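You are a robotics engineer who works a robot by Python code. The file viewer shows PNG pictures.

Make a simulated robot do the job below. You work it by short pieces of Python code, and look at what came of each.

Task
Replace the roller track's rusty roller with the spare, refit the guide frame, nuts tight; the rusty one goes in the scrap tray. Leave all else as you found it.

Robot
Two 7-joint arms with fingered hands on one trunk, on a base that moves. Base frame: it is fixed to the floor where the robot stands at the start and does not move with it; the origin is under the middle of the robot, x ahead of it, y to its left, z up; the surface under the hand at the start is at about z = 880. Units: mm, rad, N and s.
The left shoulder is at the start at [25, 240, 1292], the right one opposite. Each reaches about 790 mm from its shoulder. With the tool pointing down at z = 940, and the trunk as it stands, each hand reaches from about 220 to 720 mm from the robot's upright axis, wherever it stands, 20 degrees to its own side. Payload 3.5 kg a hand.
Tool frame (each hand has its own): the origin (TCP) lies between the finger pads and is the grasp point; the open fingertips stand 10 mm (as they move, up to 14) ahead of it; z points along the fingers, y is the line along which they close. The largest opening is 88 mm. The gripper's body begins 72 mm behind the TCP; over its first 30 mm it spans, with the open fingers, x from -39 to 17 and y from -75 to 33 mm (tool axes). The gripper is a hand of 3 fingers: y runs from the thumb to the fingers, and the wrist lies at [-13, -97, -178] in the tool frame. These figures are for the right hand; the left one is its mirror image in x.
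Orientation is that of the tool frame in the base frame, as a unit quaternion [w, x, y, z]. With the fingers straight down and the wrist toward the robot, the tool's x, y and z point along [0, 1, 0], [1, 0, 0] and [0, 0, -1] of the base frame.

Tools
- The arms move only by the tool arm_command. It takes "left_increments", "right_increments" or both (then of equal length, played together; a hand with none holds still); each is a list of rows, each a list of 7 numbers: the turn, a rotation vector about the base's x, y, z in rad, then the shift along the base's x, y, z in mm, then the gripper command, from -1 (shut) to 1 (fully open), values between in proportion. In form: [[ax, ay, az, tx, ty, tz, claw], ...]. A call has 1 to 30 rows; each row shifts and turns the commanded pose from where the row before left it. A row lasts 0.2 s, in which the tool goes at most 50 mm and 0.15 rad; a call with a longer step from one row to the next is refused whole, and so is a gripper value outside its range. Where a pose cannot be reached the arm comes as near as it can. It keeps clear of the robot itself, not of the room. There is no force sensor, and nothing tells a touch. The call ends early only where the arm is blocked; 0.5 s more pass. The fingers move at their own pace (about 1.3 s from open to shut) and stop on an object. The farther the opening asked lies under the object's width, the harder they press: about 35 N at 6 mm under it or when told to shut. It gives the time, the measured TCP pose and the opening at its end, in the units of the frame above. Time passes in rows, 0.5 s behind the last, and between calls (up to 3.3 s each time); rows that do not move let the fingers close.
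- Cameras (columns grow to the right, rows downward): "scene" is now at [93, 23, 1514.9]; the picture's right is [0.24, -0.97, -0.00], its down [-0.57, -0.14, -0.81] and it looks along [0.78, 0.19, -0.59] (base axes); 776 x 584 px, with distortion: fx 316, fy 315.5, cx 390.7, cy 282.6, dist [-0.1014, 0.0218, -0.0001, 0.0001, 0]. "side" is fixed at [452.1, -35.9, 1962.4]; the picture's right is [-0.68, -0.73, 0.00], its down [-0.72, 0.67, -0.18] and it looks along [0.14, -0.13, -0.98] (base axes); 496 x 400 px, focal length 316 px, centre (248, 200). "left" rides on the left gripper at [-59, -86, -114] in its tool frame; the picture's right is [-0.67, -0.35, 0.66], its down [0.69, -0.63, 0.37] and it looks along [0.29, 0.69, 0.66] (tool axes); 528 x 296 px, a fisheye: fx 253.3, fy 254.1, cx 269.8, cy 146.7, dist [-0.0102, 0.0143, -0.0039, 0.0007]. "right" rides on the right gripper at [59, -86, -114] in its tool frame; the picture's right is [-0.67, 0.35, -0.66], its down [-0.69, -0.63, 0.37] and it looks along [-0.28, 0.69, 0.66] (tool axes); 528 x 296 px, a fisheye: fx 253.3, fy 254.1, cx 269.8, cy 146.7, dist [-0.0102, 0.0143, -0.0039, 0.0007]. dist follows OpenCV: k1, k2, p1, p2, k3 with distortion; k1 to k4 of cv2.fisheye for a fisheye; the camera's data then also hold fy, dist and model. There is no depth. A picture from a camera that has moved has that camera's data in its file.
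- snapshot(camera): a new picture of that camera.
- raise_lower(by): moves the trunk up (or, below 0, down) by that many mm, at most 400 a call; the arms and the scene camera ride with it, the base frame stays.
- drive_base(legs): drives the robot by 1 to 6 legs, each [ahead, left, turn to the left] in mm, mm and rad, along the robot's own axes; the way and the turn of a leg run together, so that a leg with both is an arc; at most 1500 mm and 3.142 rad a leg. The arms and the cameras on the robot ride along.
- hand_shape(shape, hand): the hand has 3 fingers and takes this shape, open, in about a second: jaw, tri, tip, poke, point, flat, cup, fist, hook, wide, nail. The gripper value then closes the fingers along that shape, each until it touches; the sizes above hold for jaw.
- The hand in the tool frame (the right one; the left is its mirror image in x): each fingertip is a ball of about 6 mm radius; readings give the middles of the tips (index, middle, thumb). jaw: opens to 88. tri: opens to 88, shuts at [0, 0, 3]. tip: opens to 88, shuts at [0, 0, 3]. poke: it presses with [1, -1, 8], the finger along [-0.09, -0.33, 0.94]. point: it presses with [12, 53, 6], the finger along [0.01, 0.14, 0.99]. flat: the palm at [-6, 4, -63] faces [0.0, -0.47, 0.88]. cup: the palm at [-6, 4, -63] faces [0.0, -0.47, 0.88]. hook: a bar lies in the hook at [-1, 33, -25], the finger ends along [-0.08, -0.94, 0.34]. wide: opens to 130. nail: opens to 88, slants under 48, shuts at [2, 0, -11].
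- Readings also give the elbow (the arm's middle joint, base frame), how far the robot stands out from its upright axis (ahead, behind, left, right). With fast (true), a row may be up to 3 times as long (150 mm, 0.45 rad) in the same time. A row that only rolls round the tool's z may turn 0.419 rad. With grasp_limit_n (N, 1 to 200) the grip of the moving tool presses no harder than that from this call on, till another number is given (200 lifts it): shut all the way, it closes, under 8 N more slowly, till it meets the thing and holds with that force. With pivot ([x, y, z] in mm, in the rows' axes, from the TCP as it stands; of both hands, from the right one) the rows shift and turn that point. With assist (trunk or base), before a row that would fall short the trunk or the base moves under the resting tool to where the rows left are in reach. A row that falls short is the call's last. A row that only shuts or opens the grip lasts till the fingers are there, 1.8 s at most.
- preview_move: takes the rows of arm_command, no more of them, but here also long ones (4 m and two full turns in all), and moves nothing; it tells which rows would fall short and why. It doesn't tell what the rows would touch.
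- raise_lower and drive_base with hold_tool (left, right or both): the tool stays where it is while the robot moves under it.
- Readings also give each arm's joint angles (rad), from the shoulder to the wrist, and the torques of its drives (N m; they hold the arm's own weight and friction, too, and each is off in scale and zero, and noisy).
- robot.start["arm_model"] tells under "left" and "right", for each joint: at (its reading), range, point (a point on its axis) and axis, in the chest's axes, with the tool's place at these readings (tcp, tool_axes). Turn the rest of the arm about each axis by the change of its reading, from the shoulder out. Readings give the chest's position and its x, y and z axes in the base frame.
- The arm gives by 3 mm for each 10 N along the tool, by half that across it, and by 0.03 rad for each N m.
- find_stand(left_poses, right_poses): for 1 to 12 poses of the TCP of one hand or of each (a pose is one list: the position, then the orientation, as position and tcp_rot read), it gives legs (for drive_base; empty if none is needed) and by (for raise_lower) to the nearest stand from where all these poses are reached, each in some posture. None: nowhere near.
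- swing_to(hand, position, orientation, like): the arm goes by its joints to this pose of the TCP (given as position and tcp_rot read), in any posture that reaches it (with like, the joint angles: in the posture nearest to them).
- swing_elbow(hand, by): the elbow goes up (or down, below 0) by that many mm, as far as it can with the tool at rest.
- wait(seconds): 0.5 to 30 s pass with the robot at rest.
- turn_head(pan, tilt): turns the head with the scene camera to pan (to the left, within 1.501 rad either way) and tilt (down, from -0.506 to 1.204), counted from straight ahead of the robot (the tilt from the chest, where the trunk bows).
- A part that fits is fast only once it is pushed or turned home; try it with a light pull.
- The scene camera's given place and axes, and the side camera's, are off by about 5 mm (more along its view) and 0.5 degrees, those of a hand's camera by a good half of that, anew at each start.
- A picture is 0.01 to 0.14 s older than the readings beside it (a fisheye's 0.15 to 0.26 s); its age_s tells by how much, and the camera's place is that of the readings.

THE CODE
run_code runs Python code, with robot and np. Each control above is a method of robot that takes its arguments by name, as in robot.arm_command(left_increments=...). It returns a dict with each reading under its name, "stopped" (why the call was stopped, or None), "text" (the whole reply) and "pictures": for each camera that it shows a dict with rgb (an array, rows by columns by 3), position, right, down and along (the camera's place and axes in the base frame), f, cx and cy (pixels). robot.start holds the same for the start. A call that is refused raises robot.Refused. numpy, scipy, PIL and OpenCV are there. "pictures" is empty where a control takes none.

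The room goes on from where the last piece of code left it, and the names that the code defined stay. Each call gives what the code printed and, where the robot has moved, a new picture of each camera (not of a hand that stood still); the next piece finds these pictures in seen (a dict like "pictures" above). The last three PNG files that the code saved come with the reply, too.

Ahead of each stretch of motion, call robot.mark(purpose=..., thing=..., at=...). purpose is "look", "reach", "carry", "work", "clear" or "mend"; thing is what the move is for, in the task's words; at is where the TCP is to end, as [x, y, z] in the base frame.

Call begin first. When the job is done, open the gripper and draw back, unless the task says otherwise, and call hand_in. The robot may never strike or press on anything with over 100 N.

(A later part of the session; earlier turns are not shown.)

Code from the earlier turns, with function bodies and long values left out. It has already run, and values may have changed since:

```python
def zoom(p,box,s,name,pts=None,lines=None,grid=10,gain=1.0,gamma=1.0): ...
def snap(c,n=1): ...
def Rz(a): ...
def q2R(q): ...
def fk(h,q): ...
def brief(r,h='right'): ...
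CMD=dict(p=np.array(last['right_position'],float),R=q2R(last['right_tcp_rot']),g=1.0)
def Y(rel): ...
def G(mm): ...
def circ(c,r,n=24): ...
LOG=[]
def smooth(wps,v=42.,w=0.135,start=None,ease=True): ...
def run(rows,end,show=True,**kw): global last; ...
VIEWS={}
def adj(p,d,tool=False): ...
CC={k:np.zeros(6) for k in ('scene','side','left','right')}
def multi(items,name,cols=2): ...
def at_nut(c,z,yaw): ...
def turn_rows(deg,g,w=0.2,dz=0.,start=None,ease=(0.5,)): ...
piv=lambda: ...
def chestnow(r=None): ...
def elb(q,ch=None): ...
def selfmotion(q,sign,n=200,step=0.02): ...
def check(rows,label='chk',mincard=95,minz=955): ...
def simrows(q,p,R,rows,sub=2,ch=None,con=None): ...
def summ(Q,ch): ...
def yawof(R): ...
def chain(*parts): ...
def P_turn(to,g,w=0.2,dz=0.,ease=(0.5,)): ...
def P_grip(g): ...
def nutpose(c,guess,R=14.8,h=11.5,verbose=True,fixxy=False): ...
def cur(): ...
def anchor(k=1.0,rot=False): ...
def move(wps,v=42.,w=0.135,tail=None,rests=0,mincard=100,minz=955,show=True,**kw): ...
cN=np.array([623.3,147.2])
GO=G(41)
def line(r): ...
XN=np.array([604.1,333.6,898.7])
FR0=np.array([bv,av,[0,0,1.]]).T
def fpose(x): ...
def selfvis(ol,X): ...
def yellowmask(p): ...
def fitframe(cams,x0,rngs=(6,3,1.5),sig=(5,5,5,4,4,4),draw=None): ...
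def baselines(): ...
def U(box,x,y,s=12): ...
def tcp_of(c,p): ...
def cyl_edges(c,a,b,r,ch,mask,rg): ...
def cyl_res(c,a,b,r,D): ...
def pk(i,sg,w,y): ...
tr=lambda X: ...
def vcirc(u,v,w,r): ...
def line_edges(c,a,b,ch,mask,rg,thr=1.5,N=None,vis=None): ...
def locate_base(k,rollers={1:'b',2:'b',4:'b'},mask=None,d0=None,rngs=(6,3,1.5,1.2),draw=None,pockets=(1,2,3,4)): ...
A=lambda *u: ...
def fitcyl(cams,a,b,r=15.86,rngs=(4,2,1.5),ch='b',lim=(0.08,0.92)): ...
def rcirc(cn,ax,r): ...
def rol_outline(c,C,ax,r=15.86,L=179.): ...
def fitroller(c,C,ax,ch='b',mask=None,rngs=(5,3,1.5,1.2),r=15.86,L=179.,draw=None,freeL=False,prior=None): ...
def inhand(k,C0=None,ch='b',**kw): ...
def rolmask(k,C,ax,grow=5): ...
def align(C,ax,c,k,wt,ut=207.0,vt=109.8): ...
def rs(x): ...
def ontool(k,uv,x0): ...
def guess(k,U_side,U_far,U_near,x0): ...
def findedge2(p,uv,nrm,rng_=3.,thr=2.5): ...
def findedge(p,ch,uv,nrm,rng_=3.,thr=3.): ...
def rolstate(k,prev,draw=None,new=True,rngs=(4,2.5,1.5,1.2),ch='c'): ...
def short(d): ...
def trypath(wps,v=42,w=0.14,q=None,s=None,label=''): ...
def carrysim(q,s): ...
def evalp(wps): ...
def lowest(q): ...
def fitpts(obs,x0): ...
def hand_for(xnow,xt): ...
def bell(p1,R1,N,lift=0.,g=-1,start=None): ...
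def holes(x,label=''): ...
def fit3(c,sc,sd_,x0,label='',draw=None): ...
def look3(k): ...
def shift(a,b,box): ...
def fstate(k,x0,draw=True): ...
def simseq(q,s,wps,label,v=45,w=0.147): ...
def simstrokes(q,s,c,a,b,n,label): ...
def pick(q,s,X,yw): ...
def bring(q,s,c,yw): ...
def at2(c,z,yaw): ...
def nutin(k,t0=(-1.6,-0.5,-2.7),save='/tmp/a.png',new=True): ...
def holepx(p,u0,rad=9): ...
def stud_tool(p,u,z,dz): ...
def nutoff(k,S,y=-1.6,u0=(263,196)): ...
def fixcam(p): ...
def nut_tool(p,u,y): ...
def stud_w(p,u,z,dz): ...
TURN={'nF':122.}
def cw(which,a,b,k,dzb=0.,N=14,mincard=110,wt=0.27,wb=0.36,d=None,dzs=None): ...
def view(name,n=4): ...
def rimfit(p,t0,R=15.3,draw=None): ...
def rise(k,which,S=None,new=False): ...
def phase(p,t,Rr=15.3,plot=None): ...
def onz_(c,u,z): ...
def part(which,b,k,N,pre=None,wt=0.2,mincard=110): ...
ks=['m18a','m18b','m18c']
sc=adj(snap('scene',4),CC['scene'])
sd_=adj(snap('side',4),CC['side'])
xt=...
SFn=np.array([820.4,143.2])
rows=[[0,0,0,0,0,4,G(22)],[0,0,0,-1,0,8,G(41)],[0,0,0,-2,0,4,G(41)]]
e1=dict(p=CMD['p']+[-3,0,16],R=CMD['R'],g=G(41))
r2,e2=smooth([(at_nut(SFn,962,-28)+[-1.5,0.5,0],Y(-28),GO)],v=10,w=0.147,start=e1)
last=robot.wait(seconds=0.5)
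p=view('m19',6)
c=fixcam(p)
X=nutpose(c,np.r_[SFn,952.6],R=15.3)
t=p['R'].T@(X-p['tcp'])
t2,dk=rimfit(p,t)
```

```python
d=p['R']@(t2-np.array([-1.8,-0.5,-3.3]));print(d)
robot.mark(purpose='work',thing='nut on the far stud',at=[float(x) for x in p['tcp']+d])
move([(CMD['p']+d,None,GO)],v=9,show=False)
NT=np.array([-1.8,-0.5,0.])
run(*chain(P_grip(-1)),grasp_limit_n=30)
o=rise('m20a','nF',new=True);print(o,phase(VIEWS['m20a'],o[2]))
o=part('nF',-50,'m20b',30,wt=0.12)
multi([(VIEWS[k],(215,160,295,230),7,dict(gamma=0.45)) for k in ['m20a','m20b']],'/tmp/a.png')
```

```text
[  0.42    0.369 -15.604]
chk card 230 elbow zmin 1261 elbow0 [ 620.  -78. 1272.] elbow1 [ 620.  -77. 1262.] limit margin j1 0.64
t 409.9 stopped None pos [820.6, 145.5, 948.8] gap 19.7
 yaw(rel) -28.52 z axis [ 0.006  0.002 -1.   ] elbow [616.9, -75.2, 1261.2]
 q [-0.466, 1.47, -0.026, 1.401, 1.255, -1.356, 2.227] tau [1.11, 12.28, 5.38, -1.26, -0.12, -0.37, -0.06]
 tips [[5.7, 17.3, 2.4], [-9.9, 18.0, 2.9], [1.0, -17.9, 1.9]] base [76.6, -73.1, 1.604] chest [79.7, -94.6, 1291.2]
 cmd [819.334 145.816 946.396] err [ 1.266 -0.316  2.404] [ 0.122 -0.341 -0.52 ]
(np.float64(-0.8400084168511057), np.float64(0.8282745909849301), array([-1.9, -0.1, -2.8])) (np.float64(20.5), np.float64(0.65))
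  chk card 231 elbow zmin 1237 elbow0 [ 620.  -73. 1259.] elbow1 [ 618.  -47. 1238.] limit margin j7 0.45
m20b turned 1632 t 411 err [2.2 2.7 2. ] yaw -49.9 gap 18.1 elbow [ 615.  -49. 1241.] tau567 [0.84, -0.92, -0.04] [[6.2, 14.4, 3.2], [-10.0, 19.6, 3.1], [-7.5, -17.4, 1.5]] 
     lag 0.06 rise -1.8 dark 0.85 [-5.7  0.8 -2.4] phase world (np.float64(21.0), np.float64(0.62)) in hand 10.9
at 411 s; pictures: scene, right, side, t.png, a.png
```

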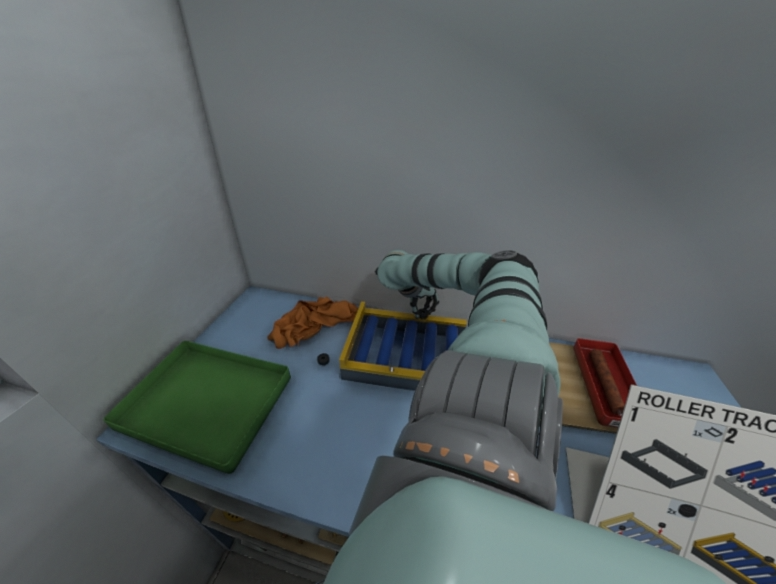

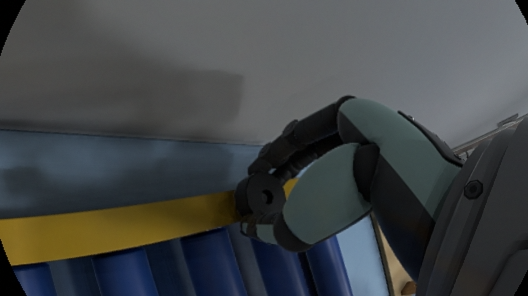

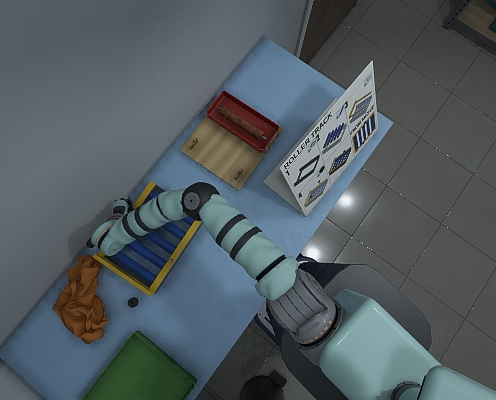

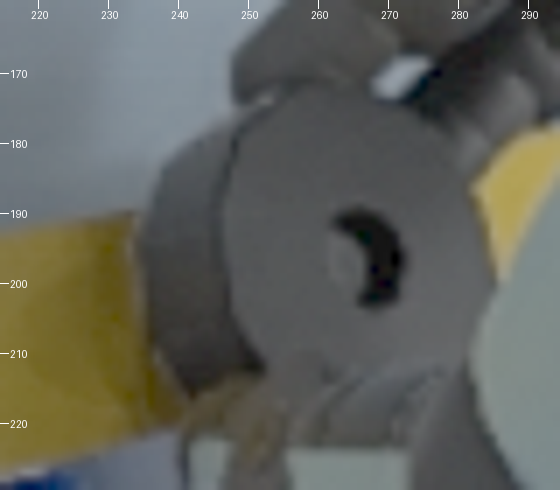

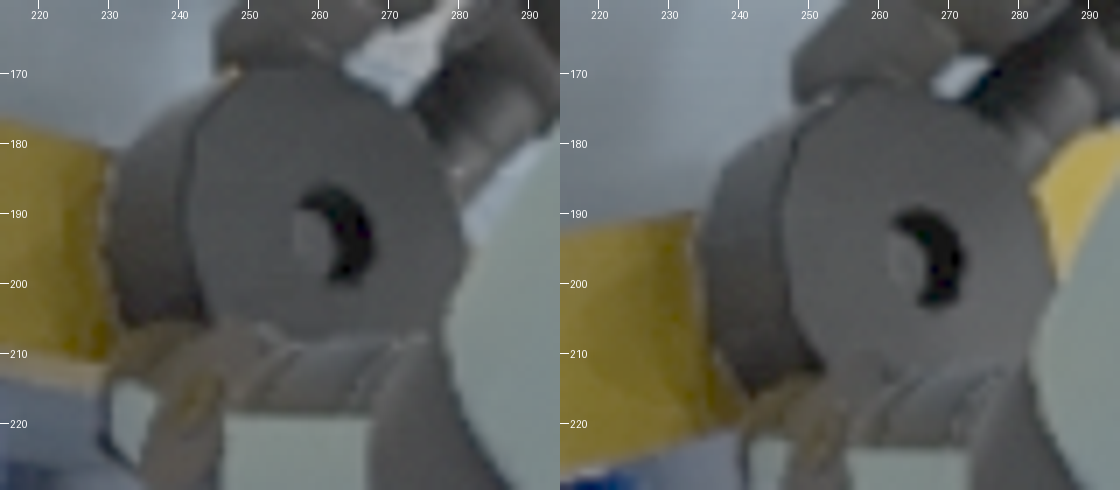

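```python
for r in LOG:
    if 18<r['time_s']<47 or 124<r['time_s']<136: print(r['time_s'],r['right_position'],round(yawof(q2R(r['right_tcp_rot'])),1),r['right_finger_gap'],r['right_fingertips'],r['right_joint torques'][4:])
for k in ['n0','n1','n2','n3','f0','f1','f2','f3']:
    p=VIEWS[k];print(k,p['tcp'],round(yawof(p['R']),1),p['tips'].tolist())
multi([(VIEWS[k],(205,150,305,240),4,dict(gamma=0.45)) for k in ['n0','n1','n2','f0','f1','f2']],'/tmp/a.png',3)
```

```text
19.7 [642.4, 168.9, 1000.8] -15.3 58.9 [[5.0, 35.9, 3.4], [-9.7, 36.2, 3.5], [-0.4, -37.0, 2.0]] [-0.23, 0.04, -0.03]
21.9 [624.7, 148.4, 977.9] -65.1 55.2 [[5.1, 33.5, 3.4], [-9.1, 34.4, 2.9], [0.5, -35.3, 1.7]] [-0.25, -0.1, -0.05]
23.0 [624.5, 148.1, 949.9] -65.0 45.6 [[5.2, 29.6, 3.5], [-9.2, 29.4, 2.7], [0.0, -29.2, 2.4]] [-0.33, -0.04, 0.03]
25.2 [624.3, 147.4, 948.6] -65.1 20.8 [[8.7, 14.4, 3.3], [-9.1, 16.7, 2.8], [-0.6, -19.1, 1.4]] [-0.35, -0.24, -0.03]
28.7 [620.4, 146.7, 950.4] 79.9 19.8 [[5.1, 15.6, 3.3], [-9.1, 16.7, 2.8], [0.6, -17.9, 1.7]] [-0.22, -0.13, -0.04]
30.1 [621.1, 147.0, 948.9] 79.8 45.8 [[5.0, 29.7, 3.2], [-8.8, 28.5, 3.1], [-0.4, -30.4, 1.6]] [0.2, 0.37, 0.01]
33.6 [624.3, 147.5, 949.7] -64.9 46.0 [[5.0, 29.7, 3.2], [-8.8, 28.5, 3.1], [-0.4, -30.4, 1.6]] [-0.28, 0.01, -0.05]
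38.8 [621.1, 149.9, 950.7] 25.0 19.2 [[6.1, 13.6, 3.8], [-10.0, 17.5, 2.6], [7.2, -15.5, 2.2]] [-1.07, -0.44, -0.08]
46.1 [621.6, 150.2, 951.9] 24.9 24.4 [[4.7, 17.0, 2.8], [-8.6, 18.5, 2.8], [0.6, -20.2, 2.1]] [-0.53, 0.07, -0.02]
125.4 [834.4, 144.3, 972.4] -61.4 46.0 [[5.0, 30.1, 2.7], [-8.8, 29.0, 4.2], [-0.5, -30.4, 2.7]] [-0.32, 0.04, -0.01]
127.0 [832.3, 144.1, 948.8] -61.4 44.6 [[5.6, 27.6, 3.0], [-8.8, 27.6, 4.5], [0.2, -29.3, 2.7]] [-0.23, -0.14, -0.01]
131.5 [827.2, 143.3, 951.3] 62.1 21.8 [[5.7, 16.7, 2.3], [-9.0, 19.3, 4.2], [0.3, -17.4, 2.3]] [0.36, 0.23, 0.04]
134.9 [831.3, 144.6, 949.2] -61.7 41.2 [[4.1, 26.7, 3.6], [-9.2, 27.2, 3.4], [0.3, -27.1, 1.3]] [-0.26, -0.03, -0.05]
n0 [622.8 148.9 951.8] 25.3 [[4.7, 17.0, 2.8], [-9.4, 17.7, 3.2], [0.5, -19.3, 1.4]]
n1 [622.3 149.5 953.4] 25.3 [[6.1, 16.5, 3.6], [-9.2, 18.6, 3.8], [0.5, -18.6, 2.6]]
n2 [621.8 149.8 953.9] 25.3 [[5.2, 17.0, 2.6], [-9.6, 18.3, 3.8], [-0.7, -18.1, 1.9]]
n3 [619.8 149.3 956.2] 24.5 [[5.2, 17.0, 2.6], [-9.8, 18.4, 2.7], [1.7, -19.0, 2.4]]
f0 [834.4 144.3 972.4] -61.4 [[5.0, 30.1, 2.7], [-8.8, 29.0, 4.2], [-0.5, -30.4, 2.7]]
f1 [832.3 144.1 948.8] -61.4 [[5.6, 27.6, 3.0], [-8.8, 27.6, 4.5], [0.2, -29.3, 2.7]]
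f2 [827.2 143.3 951.3] 62.1 [[5.7, 16.7, 2.3], [-9.0, 19.3, 4.2], [0.3, -17.4, 2.3]]
f3 [831.3 144.6 949.2] -61.7 [[4.1, 26.7, 3.6], [-9.2, 27.2, 3.4], [0.3, -27.1, 1.3]]
at 411 s; pictures: t.png, a.png
```

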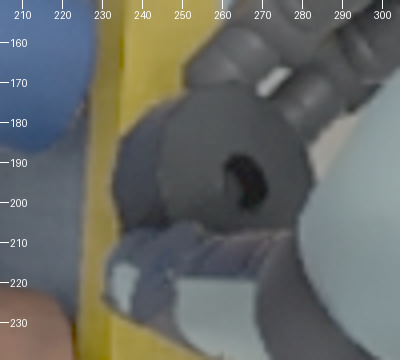

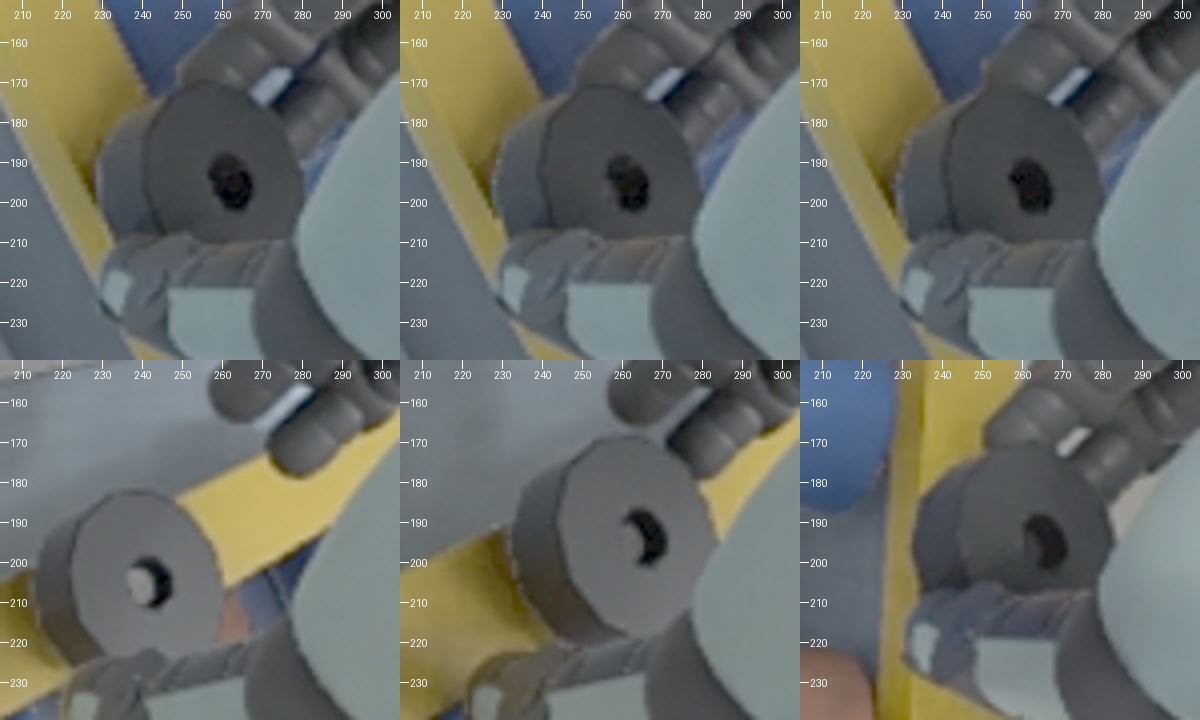

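```python
def wrJ(r):
    q=np.array(r['right_joint angles']);c_,Rc=chestnow(r);x,Rx_,P,A=fk('right',q);return np.vstack([(np.cross(A,x-P)/1000)@Rc.T@np.eye(3)]).T,(A@Rc.T).T,Rc@Rx_
r=last;Jv,Jw,Rt_=wrJ(r);print('axes in tool',(Rt_.T@Jw).T.round(2),'\nlever in tool',(Rt_.T@Jv).T.round(3))
# gravity model of the wrist from free poses
free=[r for r in LOG if r['right_finger_gap']>34]
def grav(r):
    Jv,Jw,Rt_=wrJ(r);g_=np.array([0,0,1.]);rows=[]
    for j in range(4,7): rows.append(np.r_[Jv[:,j]@g_,[Jw[:,j]@np.cross(Rt_[:,k],g_) for k in range(3)],np.eye(3)[j-4]])
    return np.array(rows)
A_=np.vstack([grav(r) for r in free]);b_=np.concatenate([r['right_joint torques'][4:] for r in free]);co=np.linalg.lstsq(A_,b_,rcond=None)[0];e=(b_-A_@co).reshape(-1,3);print(co.round(3),e.std(0))
for r in LOG[-18:]+[r for r in LOG if r['time_s'] in(25.2,28.7,38.8,131.5)]:
    Jv,Jw,Rt_=wrJ(r);ta=np.array(r['right_joint torques'][4:])-grav(r)@co
    M=np.stack([Jv[:,4:].T@Rt_[:,0],Jv[:,4:].T@Rt_[:,1],Jv[:,4:].T@Rt_[:,2],Jw[:,4:].T@Rt_[:,2]],1)
    Wt=1/e.std(0);S=np.diag(1/np.array([15,15,4,1.]));x=np.linalg.lstsq(np.vstack([M*Wt[:,None],S]),np.r_[ta*Wt,np.zeros(4)],rcond=None)[0]
    print(r['time_s'],round(yawof(q2R(r['right_tcp_rot']))),r['right_finger_gap'],'extra',ta.round(2),'Fx Fy Fz Mz',x.round(2),'thumb',r['right_fingertips'][2])
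```

```text
axes in tool [[ 0.59  0.76 -0.29]
 [-0.81  0.53 -0.25]
 [ 0.52  0.85  0.14]
 [ 0.39 -0.08 -0.92]
 [ 0.88 -0.25  0.4 ]
 [ 0.71  0.69  0.1 ]
 [ 0.    0.6   0.8 ]] 
lever in tool [[ 0.361 -0.344 -0.163]
 [ 0.257  0.167 -0.477]
 [ 0.25  -0.114 -0.229]
 [ 0.025 -0.364  0.044]
 [-0.082 -0.152  0.089]
 [ 0.113 -0.126  0.06 ]
 [ 0.03   0.01  -0.008]]
[522.164  -6.561 -50.227 -92.546  -0.009   0.006  -0.055] [0.061 0.059 0.031]
330.4 -62 24.1 extra [ 0.22 -0.53 -0.11] Fx Fy Fz Mz [-4.56 -1.62  0.09  0.05] thumb [0.7, -19.4, 2.0]
337.2 -62 24.5 extra [ 0.34 -0.77 -0.22] Fx Fy Fz Mz [-6.85 -1.95  0.11  0.  ] thumb [1.5, -18.9, 1.5]
343.9 -62 24.8 extra [ 0.35 -0.77 -0.13] Fx Fy Fz Mz [-7.03 -1.59  0.1   0.12] thumb [0.7, -19.0, 2.4]
350.6 -62 24.1 extra [ 0.46 -0.56 -0.22] Fx Fy Fz Mz [-6.02 -1.69  0.1  -0.03] thumb [1.8, -18.7, 1.6]
356.6 -62 23.0 extra [ 0.44 -0.75 -0.19] Fx Fy Fz Mz [-7.31 -0.63  0.06  0.04] thumb [0.9, -18.5, 1.9]
362.9 -62 24.1 extra [ 0.5  -0.58 -0.14] Fx Fy Fz Mz [-6.32 -0.62  0.06  0.07] thumb [0.9, -18.5, 1.9]
369.7 -62 23.9 extra [ 0.64  0.34 -0.06] Fx Fy Fz Mz [-1.04 -3.33  0.13  0.01] thumb [-0.2, -20.5, 1.4]
376.4 -62 22.9 extra [ 0.63 -0.28 -0.08] Fx Fy Fz Mz [-4.79 -1.38  0.08  0.1 ] thumb [1.8, -19.5, 2.4]
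382.6 -62 23.2 extra [0.31 0.33 0.05] Fx Fy Fz Mz [ 0.44 -2.05  0.08  0.07] thumb [-0.2, -21.1, 1.8]
389.4 -62 23.2 extra [-0.05  0.33  0.1 ] Fx Fy Fz Mz [ 2.15 -0.86  0.02  0.06] thumb [-0.1, -18.9, 2.2]
396.0 -62 23.1 extra [ 0.62  0.15 -0.03] Fx Fy Fz Mz [-2.19 -2.5   0.11  0.08] thumb [-0.1, -18.9, 2.2]
401.2 22 19.4 extra [-0.09 -0.65 -0.05] Fx Fy Fz Mz [-3.13 -1.53  0.08  0.07] thumb [0.1, -19.4, 1.8]
402.7 -20 18.8 extra [ 0.44 -0.45  0.08] Fx Fy Fz Mz [-3.36 -1.9   0.09  0.25] thumb [-3.5, -20.3, 1.7]
404.2 -63 12.7 extra [ 1.4   0.7  -0.15] Fx Fy Fz Mz [-2.98 -7.16  0.29  0.02] thumb [11.0, 3.9, -5.6]
407.0 -28 40.8 extra [ 0.02  0.06 -0.02] Fx Fy Fz Mz [ 0.19 -0.3   0.01 -0.03] thumb [-0.3, -27.4, 1.6]
408.4 -28 40.8 extra [0.   0.07 0.08] Fx Fy Fz Mz [ 0.5   0.1  -0.01  0.08] thumb [-0.3, -27.4, 1.6]
409.9 -29 19.7 extra [ 0.17 -0.26 -0.05] Fx Fy Fz Mz [-2.08 -0.56  0.03  0.02] thumb [1.0, -17.9, 1.9]
411.4 -50 18.1 extra [ 1.16 -0.74 -0.03] Fx Fy Fz Mz [-8.94 -1.85  0.12  0.32] thumb [-7.5, -17.4, 1.5]
25.2 -65 20.8 extra [-0.07 -0.13 -0.02] Fx Fy Fz Mz [-0.75  0.16 -0.    0.  ] thumb [-0.6, -19.1, 1.4]
28.7 80 19.8 extra [-0.43 -0.45 -0.03] Fx Fy Fz Mz [-1.36 -3.05  0.13  0.05] thumb [0.6, -17.9, 1.7]
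38.8 25 19.2 extra [-0.97 -0.67 -0.07] Fx Fy Fz Mz [-4.72  1.27 -0.02  0.07] thumb [7.2, -15.5, 2.2]
131.5 62 21.8 extra [ 0.06 -0.05  0.05] Fx Fy Fz Mz [ 0.69 -0.26  0.01  0.04] thumb [0.3, -17.4, 2.3]
at 411 s; pictures: none, as the robot has not moved
```

```python
EST=1/e.std(0)
def wrench(r):
    Jv,Jw,Rt_=wrJ(r);ta=np.array(r['right_joint torques'][4:])-grav(r)@co
    M=np.stack([Jv[:,4:].T@Rt_[:,0],Jv[:,4:].T@Rt_[:,1],Jv[:,4:].T@Rt_[:,2],Jw[:,4:].T@Rt_[:,2]],1)
    return np.linalg.lstsq(np.vstack([M*EST[:,None],np.diag(1/np.array([15,15,4,1.]))]),np.r_[ta*EST,np.zeros(4)],rcond=None)[0].round(2)
o=part('nF',-56,'m20c',35,wt=0.06);print('Fx Fy Fz Mz',wrench(last))
multi([(VIEWS[k],(215,160,295,240),7,dict(gamma=0.45)) for k in ['m20b','m20c']],'/tmp/a.png')
```

```text
chk card 247 elbow zmin 1233 elbow0 [ 620.  -43. 1239.] elbow1 [ 619.  -36. 1234.] limit margin j7 0.38
m20c turned 1638 t 412 err [3.1 1.3 2.7] yaw -55.3 gap 16.6 elbow [ 614.  -39. 1232.] tau567 [0.47, -0.83, 0.16] [[8.8, 14.5, 2.9], [-8.8, 18.7, 2.4], [-7.5, -17.4, 1.5]] 
     lag 0.73 rise -0.7 dark 0.80 [-5.   0.4 -2.7] phase world (np.float64(20.5), np.float64(0.62)) in hand 15.8
Fx Fy Fz Mz [-6.74  0.05  0.03  0.46]
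at 412 s; pictures: scene, right, side, t.png, a.png
```

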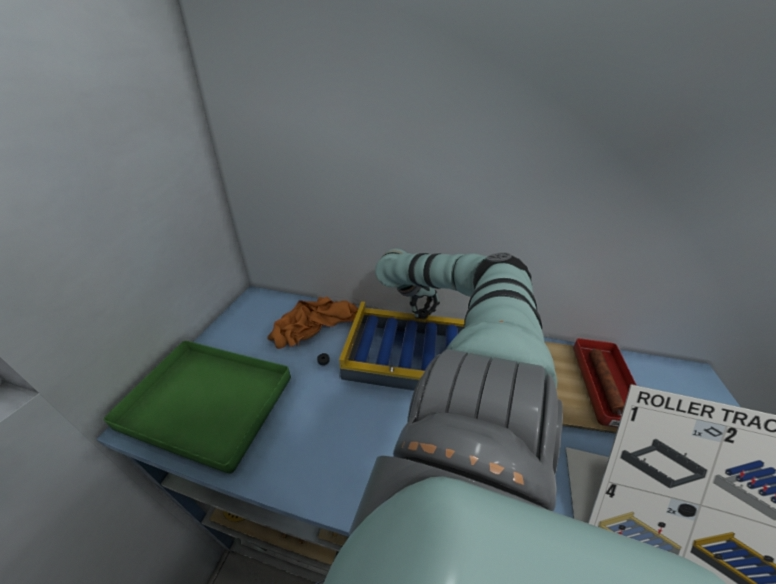

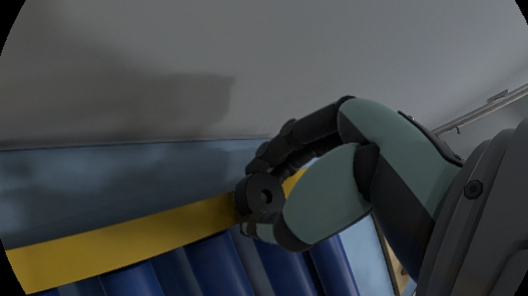

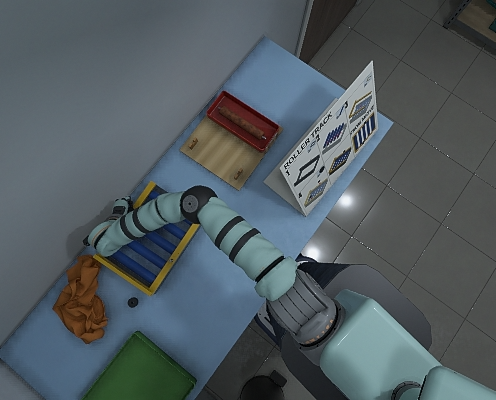

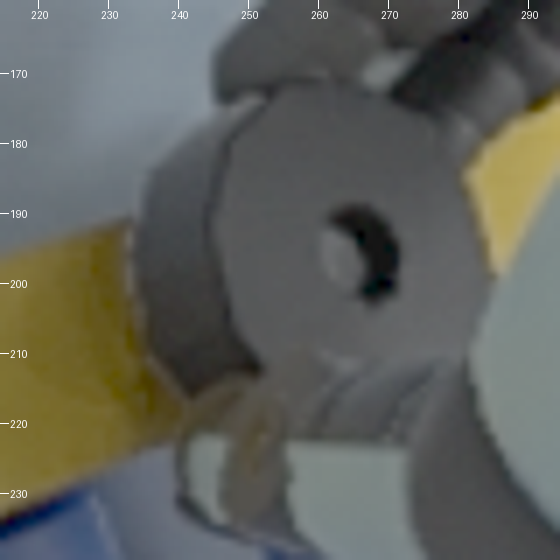

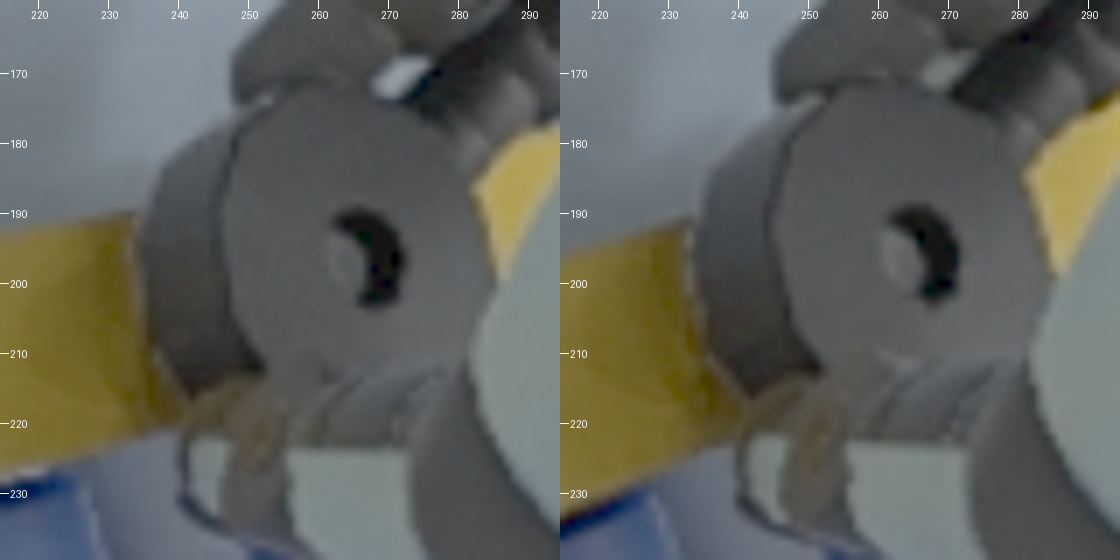

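```python
ch=chestnow();q,_=cur();s=dict(CMD);cN2=cN+np.array([-9.7,0.7]);NT=np.array([-1.8,0.,0])
def simstrokes(q,s,c,a,b,n,label):
    for i in range(n):
        r1,e1=turn_rows(b-a,0,0.27,start=s);r2,e2=turn_rows(a-b,0,0.36,start=e1)
        rows=[];p_=s['p'].copy();R_=s['R'].copy()
        for r in r1+r2:
            Rn=Rz(r[2])@R_;d=R_@NT-Rn@NT;rows.append([0,0,r[2],*d,0]);R_=Rn
        Q=simrows(q,s['p'],s['R'],rows,sub=3,ch=ch);q=Q[-1]
        if i in(0,n//3,n-1): print('  ',label,i,summ(Q,ch),'elbow a',elb(q,ch)[3].round(),'b',elb(Q[len(r1)-1],ch)[3].round(),'q',q.round(2),Q[len(r1)-1].round(2))
    return q,s
def simseq(q,s,wps,label,v=45,w=0.147):
    rows,end=smooth(wps,v,w,start=s);Q=simrows(q,s['p'],s['R'],rows,sub=3,ch=ch);print(label,len(rows),summ(Q,ch),'elbow',elb(Q[-1],ch)[3].round(),Q[-1].round(2));return Q[-1],end
for ypick in(0,):
    q1,s1=simseq(q,s,[(s['p']+[0,0,30],s['R'],0),((720,250,990),Y(-25),0),(at_nut(XN,975,ypick)+[8,-8,0],Y(ypick),0),(at_nut(XN,925,ypick),Y(ypick),0),(at_nut(XN,895,ypick),Y(ypick),0)],'pick')
    for a,b in((20,-100),(40,-90),(60,-80)):
        q2,s2=simseq(q1,s1,[(s1['p']+[0,0,50],s1['R'],0),((605,305,990),s1['R'],0),(at_nut(cN2,985,a),Y(a),0),(at_nut(cN2,952,a),Y(a),0)],'bring %d'%a)
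        simstrokes(q2,s2,cN2,a,b,12,'near')
```

```text
pick 13 card 253 z 1155 j7 0.37 elbow [ 581.   28. 1156.] [ 0.19  1.12 -0.46  1.61  0.97 -1.7   2.29]
bring 20 9 card 182 z 1166 j1 0.09 elbow [ 606. -157. 1281.] [-0.97  1.35  0.28  2.21  0.73 -1.2   2.04]
   near 0 card 151 z 1146 j7 -0.72 elbow a [ 608.  -56. 1378.] b [ 596.   70. 1364.] q [ 1.49  2.05 -2.54  2.24  0.41 -0.98  2.56] [ 1.48  1.64 -2.35  1.71  2.29 -1.49  3.62]
   near 4 card 300 z 1374 j7 -0.52 elbow a [ 608.  -56. 1378.] b [ 582.   95. 1380.] q [ 1.49  2.05 -2.54  2.24  0.41 -0.98  2.56] [ 1.68  1.54 -2.65  1.7   2.35 -1.35  3.52]
   near 11 card 300 z 1374 j7 -0.52 elbow a [ 608.  -56. 1378.] b [ 582.   95. 1380.] q [ 1.49  2.05 -2.54  2.24  0.41 -0.98  2.56] [ 1.68  1.54 -2.65  1.7   2.35 -1.35  3.52]
bring 40 13 card 146 z 1164 j1 0.02 elbow [ 590. -193. 1266.] [-1.02  1.21  0.39  2.16  0.72 -0.88  1.43]
   near 0 card 114 z 1091 j7 -0.72 elbow a [ 602.  -34. 1403.] b [ 614.   27. 1325.] q [ 0.29  2.04 -1.46  2.22 -0.05 -0.7   2.68] [ 0.65  1.71 -1.32  1.8   2.16 -1.79  3.72]
   near 4 card 308 z 1323 j7 -0.73 elbow a [ 601.  -33. 1404.] b [ 614.   25. 1324.] q [ 0.25  2.04 -1.42  2.22 -0.06 -0.7   2.69] [ 0.61  1.7  -1.28  1.79  2.16 -1.8   3.73]
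   near 11 card 308 z 1325 j7 -0.72 elbow a [ 602.  -34. 1403.] b [ 614.   26. 1325.] q [ 0.28  2.04 -1.45  2.22 -0.05 -0.7   2.68] [ 0.64  1.71 -1.31  1.8   2.16 -1.79  3.73]
bring 60 16 card 131 z 1165 j1 0.02 elbow [ 581. -208. 1258.] [-1.03  1.14  0.45  2.07  1.06 -0.64  0.66]
   near 0 card 56 z 997 j6 0.02 elbow a [ 550. -226. 1192.] b [ 351.   79. 1017.] q [-0.88  0.91  0.53  2.08  1.2  -0.9   0.46] [ 0.38  0.06  1.01  1.86  0.25 -2.84  2.63]
   near 4 card 56 z 997 j6 0.02 elbow a [ 550. -226. 1192.] b [ 351.   79. 1017.] q [-0.88  0.91  0.53  2.08  1.2  -0.9   0.46] [ 0.38  0.06  1.01  1.86  0.25 -2.84  2.63]
   near 11 card 56 z 997 j6 0.02 elbow a [ 550. -226. 1192.] b [ 351.   79. 1017.] q [-0.88  0.91  0.53  2.08  1.2  -0.9   0.46] [ 0.38  0.06  1.01  1.86  0.25 -2.84  2.63]
at 412 s; pictures: none, as the robot has not moved
```

```python
q1,s1=simseq(q,s,[(s['p']+[0,0,30],s['R'],0),((720,250,990),Y(-25),0),(at_nut(XN,975,0)+[8,-8,0],Y(0),0),(at_nut(XN,945,0),Y(0),0),(at_nut(XN,917,0),Y(0),0)],'hover')
S=selfmotion(q1,-1);z0=elb(S[0],ch)[3][2];print([elb(x,ch)[3].round().tolist() for x in S[::15]])
for dn in(110,130,140):
    i=np.argmax([elb(x,ch)[3][2]<=z0-dn for x in S]);qq=S[i];print('down',dn,i,elb(qq,ch)[3].round())
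    q2,s2=simseq(qq,s1,[(at_nut(XN,895,0),Y(0),0)],'  grip')
    for a,b in((20,-92),(10,-100)):
        q3,s3=simseq(q2,s2,[(s2['p']+[0,0,50],s2['R'],0),((605,305,990),s2['R'],0),(at_nut(cN2,985,a),Y(a),0),(at_nut(cN2,952,a),Y(a),0)],'  bring %d'%a)
        simstrokes(q3,s3,cN2,a,b,12,'  near')
print([(r['time_s'],r['right_joint angles']) for r in LOG if r['time_s'] in (46.1,72.5,116.7,120.3,33.6)])
```

```text
hover 13 card 252 z 1166 j7 0.37 elbow [ 587.   26. 1167.] [ 0.19  1.16 -0.43  1.67  1.03 -1.76  2.3 ]
[[587.0, 26.0, 1167.0], [569.0, 15.0, 1130.0], [543.0, 10.0, 1095.0], [512.0, 11.0, 1064.0], [478.0, 18.0, 1041.0], [443.0, 29.0, 1025.0], [409.0, 43.0, 1016.0], [376.0, 61.0, 1013.0], [346.0, 80.0, 1017.0], [319.0, 101.0, 1025.0], [295.0, 123.0, 1039.0], [276.0, 146.0, 1057.0], [261.0, 168.0, 1078.0], [250.0, 189.0, 1103.0]]
down 110 50 [ 501.   13. 1056.]
  grip 2 card 280 z 1054 j4 0.88 elbow [ 500.   10. 1055.] [ 0.09  0.64  0.1   1.61  0.61 -1.86  1.86]
  bring 20 9 card 86 z 1049 j4 0.22 elbow [ 488. -196. 1085.] [-0.59  0.57  0.53  2.23  0.82 -1.63  1.31]
     near 0 card 82 z 996 j6 0.03 elbow a [ 497. -199. 1095.] b [ 347.  112. 1032.] q [-0.61  0.61  0.51  2.23  0.82 -1.61  1.35] [ 0.5   0.06  1.15  1.78  0.12 -2.83  2.72]
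     near 4 card 80 z 996 j6 0.02 elbow a [ 500. -200. 1098.] b [ 347.  111. 1032.] q [-0.62  0.63  0.5   2.23  0.83 -1.6   1.37] [ 0.5   0.06  1.15  1.78  0.13 -2.84  2.73]
     near 11 card 80 z 996 j6 0.02 elbow a [ 500. -200. 1098.] b [ 347.  111. 1032.] q [-0.62  0.63  0.5   2.23  0.83 -1.6   1.37] [ 0.5   0.06  1.15  1.78  0.13 -2.84  2.73]
  bring 10 9 card 99 z 1048 j4 0.22 elbow [ 485. -181. 1073.] [-0.53  0.55  0.5   2.24  0.79 -1.8   1.54]
     near 0 card 99 z 997 j6 0.02 elbow a [ 486. -181. 1074.] b [ 348.  131. 1044.] q [-0.53  0.55  0.5   2.24  0.79 -1.8   1.54] [ 0.58  0.08  1.24  1.73  0.06 -2.84  2.82]
     near 4 card 99 z 997 j6 0.02 elbow a [ 486. -181. 1074.] b [ 348.  131. 1044.] q [-0.53  0.55  0.5   2.24  0.79 -1.8   1.54] [ 0.58  0.08  1.24  1.73  0.06 -2.84  2.82]
     near 11 card 99 z 997 j6 0.02 elbow a [ 486. -181. 1074.] b [ 348.  131. 1044.] q [-0.53  0.55  0.5   2.24  0.79 -1.8   1.54] [ 0.58  0.08  1.24  1.73  0.06 -2.84  2.82]
down 130 64 [ 468.   20. 1036.]
  grip 2 card 290 z 1035 j4 0.88 elbow [ 469.   16. 1036.] [ 0.12  0.51  0.23  1.61  0.48 -1.86  1.72]
  bring 20 9 card 113 z 1026 j4 0.22 elbow [ 452. -177. 1050.] [-0.49  0.41  0.62  2.24  0.81 -1.71  1.16]
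     near 0 card 108 z 994 j6 0.18 elbow a [ 458. -180. 1055.] b [ 339.  122. 1038.] q [-0.5   0.43  0.6   2.24  0.81 -1.7   1.18] [ 0.55  0.04  1.2   1.78 -0.06 -2.68  2.56]
     near 4 card 88 z 995 j6 0.08 elbow a [ 487. -195. 1083.] b [ 345.  115. 1034.] q [-0.58  0.56  0.53  2.23  0.82 -1.63  1.31] [ 0.51  0.06  1.16  1.78  0.06 -2.79  2.67]
     near 11 card 80 z 996 j6 0.02 elbow a [ 500. -200. 1098.] b [ 347.  111. 1032.] q [-0.62  0.63  0.5   2.23  0.83 -1.6   1.37] [ 0.5   0.06  1.15  1.78  0.13 -2.84  2.73]
  bring 10 9 card 127 z 1022 j4 0.21 elbow [ 446. -161. 1040.] [-0.43  0.39  0.59  2.24  0.74 -1.86  1.36]
     near 0 card 123 z 994 j6 0.14 elbow a [ 451. -164. 1043.] b [ 343.  138. 1049.] q [-0.45  0.41  0.58  2.24  0.75 -1.85  1.39] [ 0.61  0.07  1.28  1.73 -0.08 -2.72  2.69]
     near 4 card 105 z 996 j6 0.06 elbow a [ 476. -177. 1064.] b [ 346.  133. 1045.] q [-0.51  0.51  0.52  2.24  0.78 -1.82  1.5 ] [ 0.59  0.07  1.25  1.73  0.02 -2.81  2.78]
     near 11 card 99 z 997 j6 0.02 elbow a [ 486. -181. 1074.] b [ 348.  131. 1044.] q [-0.53  0.55  0.5   2.24  0.79 -1.8   1.54] [ 0.58  0.08  1.24  1.73  0.06 -2.84  2.82]
down 140 74 [ 445.   28. 1026.]
  grip 2 card 299 z 1025 j2 0.82 elbow [ 447.   22. 1025.] [ 0.14  0.42  0.32  1.61  0.38 -1.83  1.61]
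  bring 20 9 card 137 z 1012 j4 0.21 elbow [ 425. -158. 1029.] [-0.41  0.3   0.69  2.24  0.79 -1.76  1.04]
     near 0 card 130 z 992 j4 0.26 elbow a [ 433. -164. 1034.] b [ 334.  129. 1042.] q [-0.43  0.33  0.67  2.24  0.8  -1.75  1.08] [ 0.58  0.03  1.24  1.78 -0.17 -2.59  2.48]
     near 4 card 114 z 993 j6 0.21 elbow a [ 451. -176. 1049.] b [ 338.  124. 1039.] q [-0.49  0.41  0.62  2.24  0.81 -1.71  1.15] [ 0.56  0.04  1.21  1.78 -0.09 -2.66  2.54]
     near 11 card 80 z 996 j6 0.02 elbow a [ 500. -200. 1098.] b [ 347.  111. 1032.] q [-0.62  0.63  0.5   2.23  0.83 -1.6   1.37] [ 0.5   0.06  1.15  1.78  0.13 -2.84  2.73]
  bring 10 9 card 152 z 1010 j4 0.21 elbow [ 419. -142. 1021.] [-0.36  0.28  0.67  2.25  0.7  -1.88  1.24]
     near 0 card 150 z 992 j6 0.24 elbow a [ 421. -144. 1022.] b [ 339.  146. 1054.] q [-0.37  0.29  0.66  2.25  0.71 -1.88  1.25] [ 0.65  0.06  1.32  1.73 -0.2  -2.63  2.6 ]
     near 4 card 139 z 993 j6 0.20 elbow a [ 433. -153. 1030.] b [ 340.  142. 1052.] q [-0.4   0.33  0.63  2.25  0.73 -1.87  1.3 ] [ 0.63  0.06  1.3   1.73 -0.15 -2.66  2.63]
     near 11 card 111 z 995 j6 0.09 elbow a [ 467. -173. 1056.] b [ 345.  135. 1046.] q [-0.49  0.47  0.54  2.24  0.77 -1.83  1.46] [ 0.6   0.07  1.26  1.73 -0.02 -2.77  2.75]
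[(33.6, [0.33, 0.021, 1.004, 1.923, 0.01, -2.48, 2.129]), (46.1, [-0.494, 0.414, 0.649, 2.204, 0.848, -1.642, 1.033]), (72.5, [-0.473, 0.389, 0.674, 2.217, 0.859, -1.674, 1.007]), (116.7, [-0.428, 0.349, 0.712, 2.229, 0.862, -1.738, 0.986]), (120.3, [0.091, 0.463, 0.302, 1.653, 0.452, -1.745, 1.463])]
at 412 s; pictures: none, as the robot has not moved
```

```python
robot.mark(purpose='clear',thing='nut on the far stud',at=[818.,148.,980.])
r1,e1=chain(P_grip(GO));r2,e2=smooth([(CMD['p']+[0,0,32],CMD['R'],GO)],v=18,start=e1);check(r1+r2);run(r1+r2,e2,show=False)
NT=np.array([-1.8,-0.5,0.]);g=G(44)
robot.mark(purpose='reach',thing='nut for the near stud',at=[float(x) for x in at_nut(XN,895,0)])
move([((720,250,990),Y(-25),g),(at_nut(XN,975,0)+[8,-6,0],Y(0),g),(at_nut(XN,945,0),Y(0),g),(at_nut(XN,917,0),Y(0),g)],v=42,w=0.147)
q,_=cur();S=selfmotion(q,-1);zs=[elb(x)[3][2] for x in S];print('now',last['right_elbow'],'lowest',min(zs),zs[0])
by=float(1025-zs[0]);print(by)
last=robot.swing_elbow(hand='right',by=by);LOG.append(last);brief(last)
p=view('k0',5);c=fixcam(p)
X=nutpose(c,XN-[0,0,1.5],R=15.3);t=p['R'].T@(X-p['tcp']);t2,dk=rimfit(p,t);print(X,t,t2)
zoom(c,(160,120,320,280),6,'/tmp/a.png',gamma=0.45,lines=[circ(X,15.3),circ(X,4)])
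```

```text
chk card 249 elbow zmin 1234 elbow0 [ 617.  -39. 1234.] elbow1 [ 621.  -43. 1260.] limit margin j7 0.37
chk card 256 elbow zmin 1166 elbow0 [ 620.  -42. 1262.] elbow1 [ 585.   26. 1167.] limit margin j7 0.36
t 417.3 stopped None pos [605.5, 336.0, 919.5] gap 43.6
 yaw(rel) -0.17 z axis [ 0.004  0.002 -1.   ] elbow [584.2, 27.6, 1169.5]
 q [0.195, 1.159, -0.44, 1.662, 1.037, -1.772, 2.327] tau [6.51, 11.13, 6.21, 1.48, -0.38, -0.07, 0.02]
 tips [[4.5, 28.5, 2.8], [-9.3, 27.6, 2.6], [0.4, -29.0, 2.3]] base [76.6, -73.0, 1.604] chest [80.6, -92.3, 1293.1]
 cmd [604.14  335.468 917.   ] err [1.36  0.532 2.5  ] [ 0.111 -0.231 -0.171]
now [584.2, 27.6, 1169.5] lowest 1014.6261118739676 1168.1460130781113
-143.1460130781113
t 418.7 stopped None pos [605.2, 336.3, 920.0] gap 43.6
 yaw(rel) -0.17 z axis [ 0.003  0.    -1.   ] elbow [451.3, 27.0, 1026.9]
 q [0.155, 0.445, 0.328, 1.665, 0.459, -1.951, 1.66] tau [6.81, 7.14, 2.7, 4.13, -0.28, 0.14, 0.01]
 tips [[4.5, 28.5, 2.8], [-9.3, 27.6, 2.6], [0.4, -29.0, 2.3]] base [76.6, -73.1, 1.604] chest [78.8, -91.7, 1288.7]
[602.817 334.117 898.371] [-1.528 -2.904 21.621] [-1.514 -2.933 21.445]
at 419 s; pictures: scene, right, side, a.png
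```

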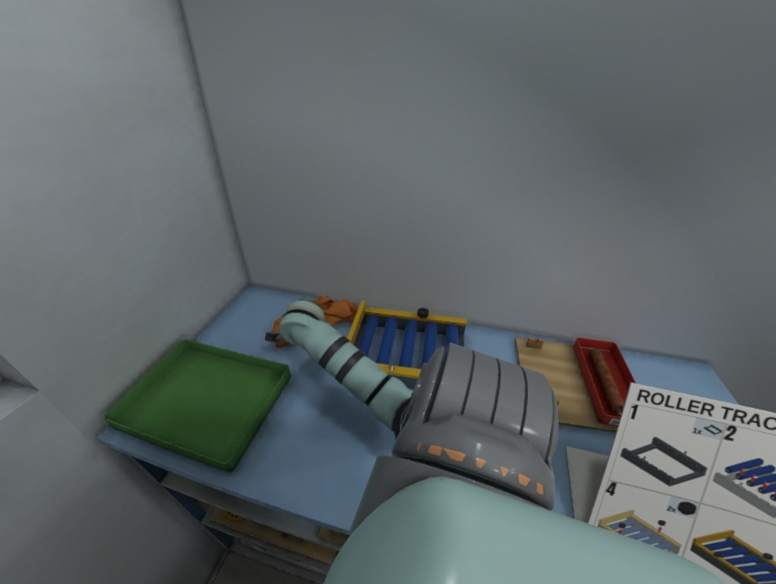

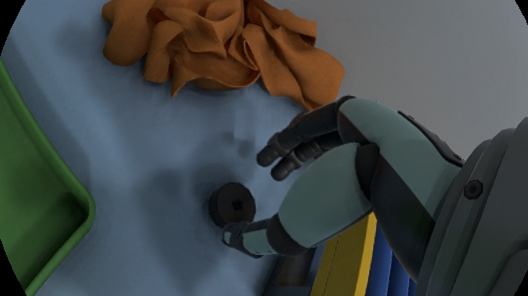

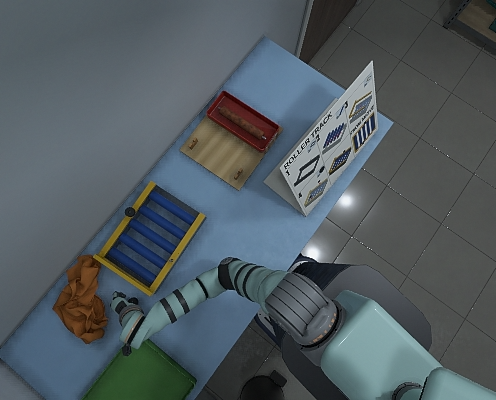

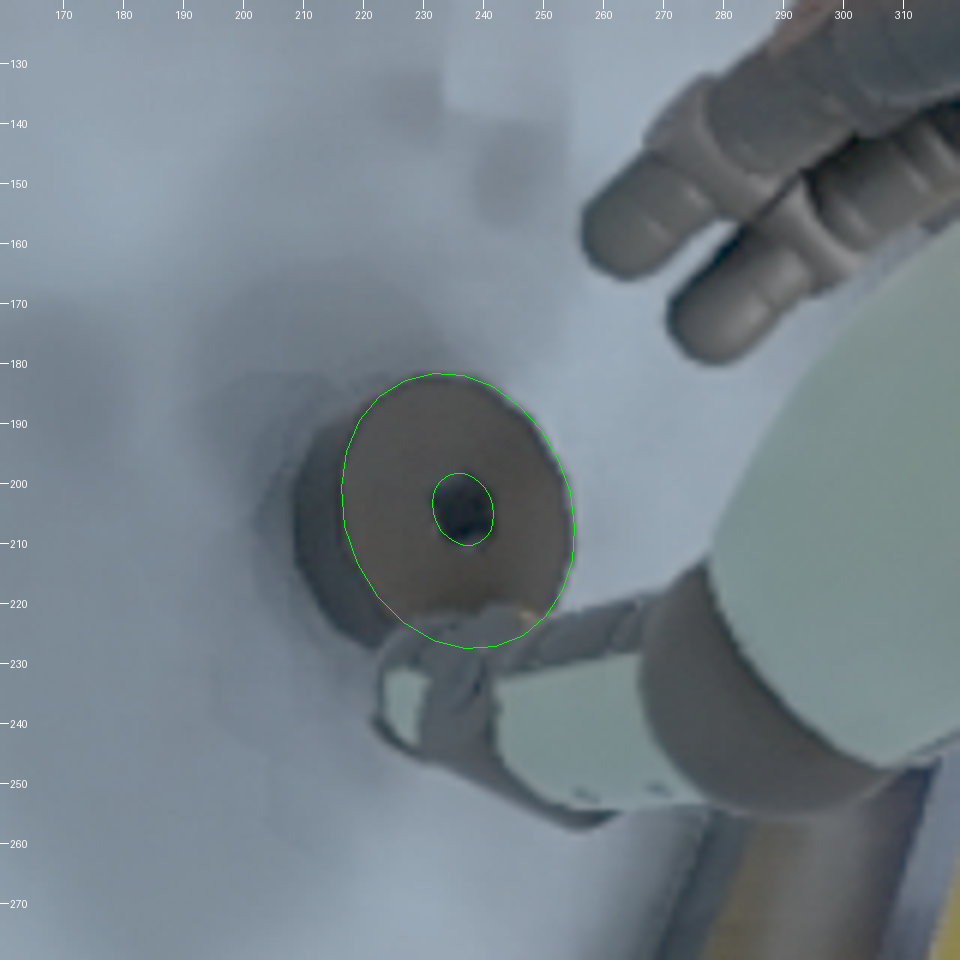

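```python
sc=adj(snap('scene',4),CC['scene']);sd_=adj(snap('side',4),CC['side'])
xt=fitframe([(sc,None,1),(sd_,None,1)],xt,rngs=(2.5,2,1.5))[0];ho=holes(xt,'track now')
dN=ho[0][:2]-np.array([2.0,0.2]);cN2=cN+(FR0@np.r_[dN,0])[:2];print(cN2)
anchor(0.5)
d=p['R']@(np.array([-1.8,-2.5,22.1])-np.array([-1.6,-0.6,-2.7]));print(d)
move([(CMD['p']+d,None,G(41))],v=12)
run(*chain(P_grip(-1)),grasp_limit_n=10)
o=rise('k1','nN',new=True);print(o,holepx(VIEWS['k1'],(263,196)))
zoom(VIEWS['k1'],(200,140,320,260),7,'/tmp/a.png',gamma=0.42)
```

```text
track now [ -1.89 -10.01   0.02  -0.08  -0.17   0.04] near hole-stud [-1.8 -9.9  0.5] far [-1.9 -9.9  0.4]
[612.54  148.391]
[ -1.724  -0.649 -24.805]
chk card 297 elbow zmin 1025 elbow0 [ 453.   26. 1027.] elbow1 [ 453.   21. 1026.] limit margin j2 0.85
t 419.9 stopped None pos [602.2, 334.6, 895.3] gap 41.6
 yaw(rel) -0.17 z axis [ 0.007  0.002 -1.   ] elbow [449.6, 20.0, 1028.9]
 q [0.133, 0.442, 0.29, 1.616, 0.412, -1.862, 1.67] tau [6.37, 6.73, 2.91, 4.37, -0.22, 0.09, -0.01]
 tips [[5.1, 25.9, 3.3], [-8.9, 25.1, 3.7], [0.3, -27.5, 3.0]] base [76.6, -73.0, 1.604] chest [78.9, -91.7, 1289.0]
 cmd [602.946 335.235 893.695] err [-0.746 -0.635  1.605] [ 0.131 -0.392 -0.171]
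t 421.4 stopped None pos [602.2, 334.6, 895.3] gap 27.0
 yaw(rel) -0.17 z axis [ 0.007  0.002 -1.   ] elbow [449.6, 20.0, 1028.9]
 q [0.133, 0.442, 0.29, 1.616, 0.412, -1.862, 1.67] tau [6.95, 7.15, 2.87, 4.17, -0.26, 0.07, -0.02]
 tips [[4.4, 19.6, 2.9], [-10.1, 19.0, 3.4], [-0.3, -19.0, 1.7]] base [76.6, -73.0, 1.604] chest [78.9, -91.7, 1289.0]
 cmd [602.946 335.235 893.695] err [-0.746 -0.635  1.605] [ 0.131 -0.392 -0.171]
(np.float64(-55.01860925814424), np.float64(0.8583970852502144), array([-0.4,  0.2, -2.1])) [260.914 191.999]
at 421 s; pictures: scene, right, side, a.png
```

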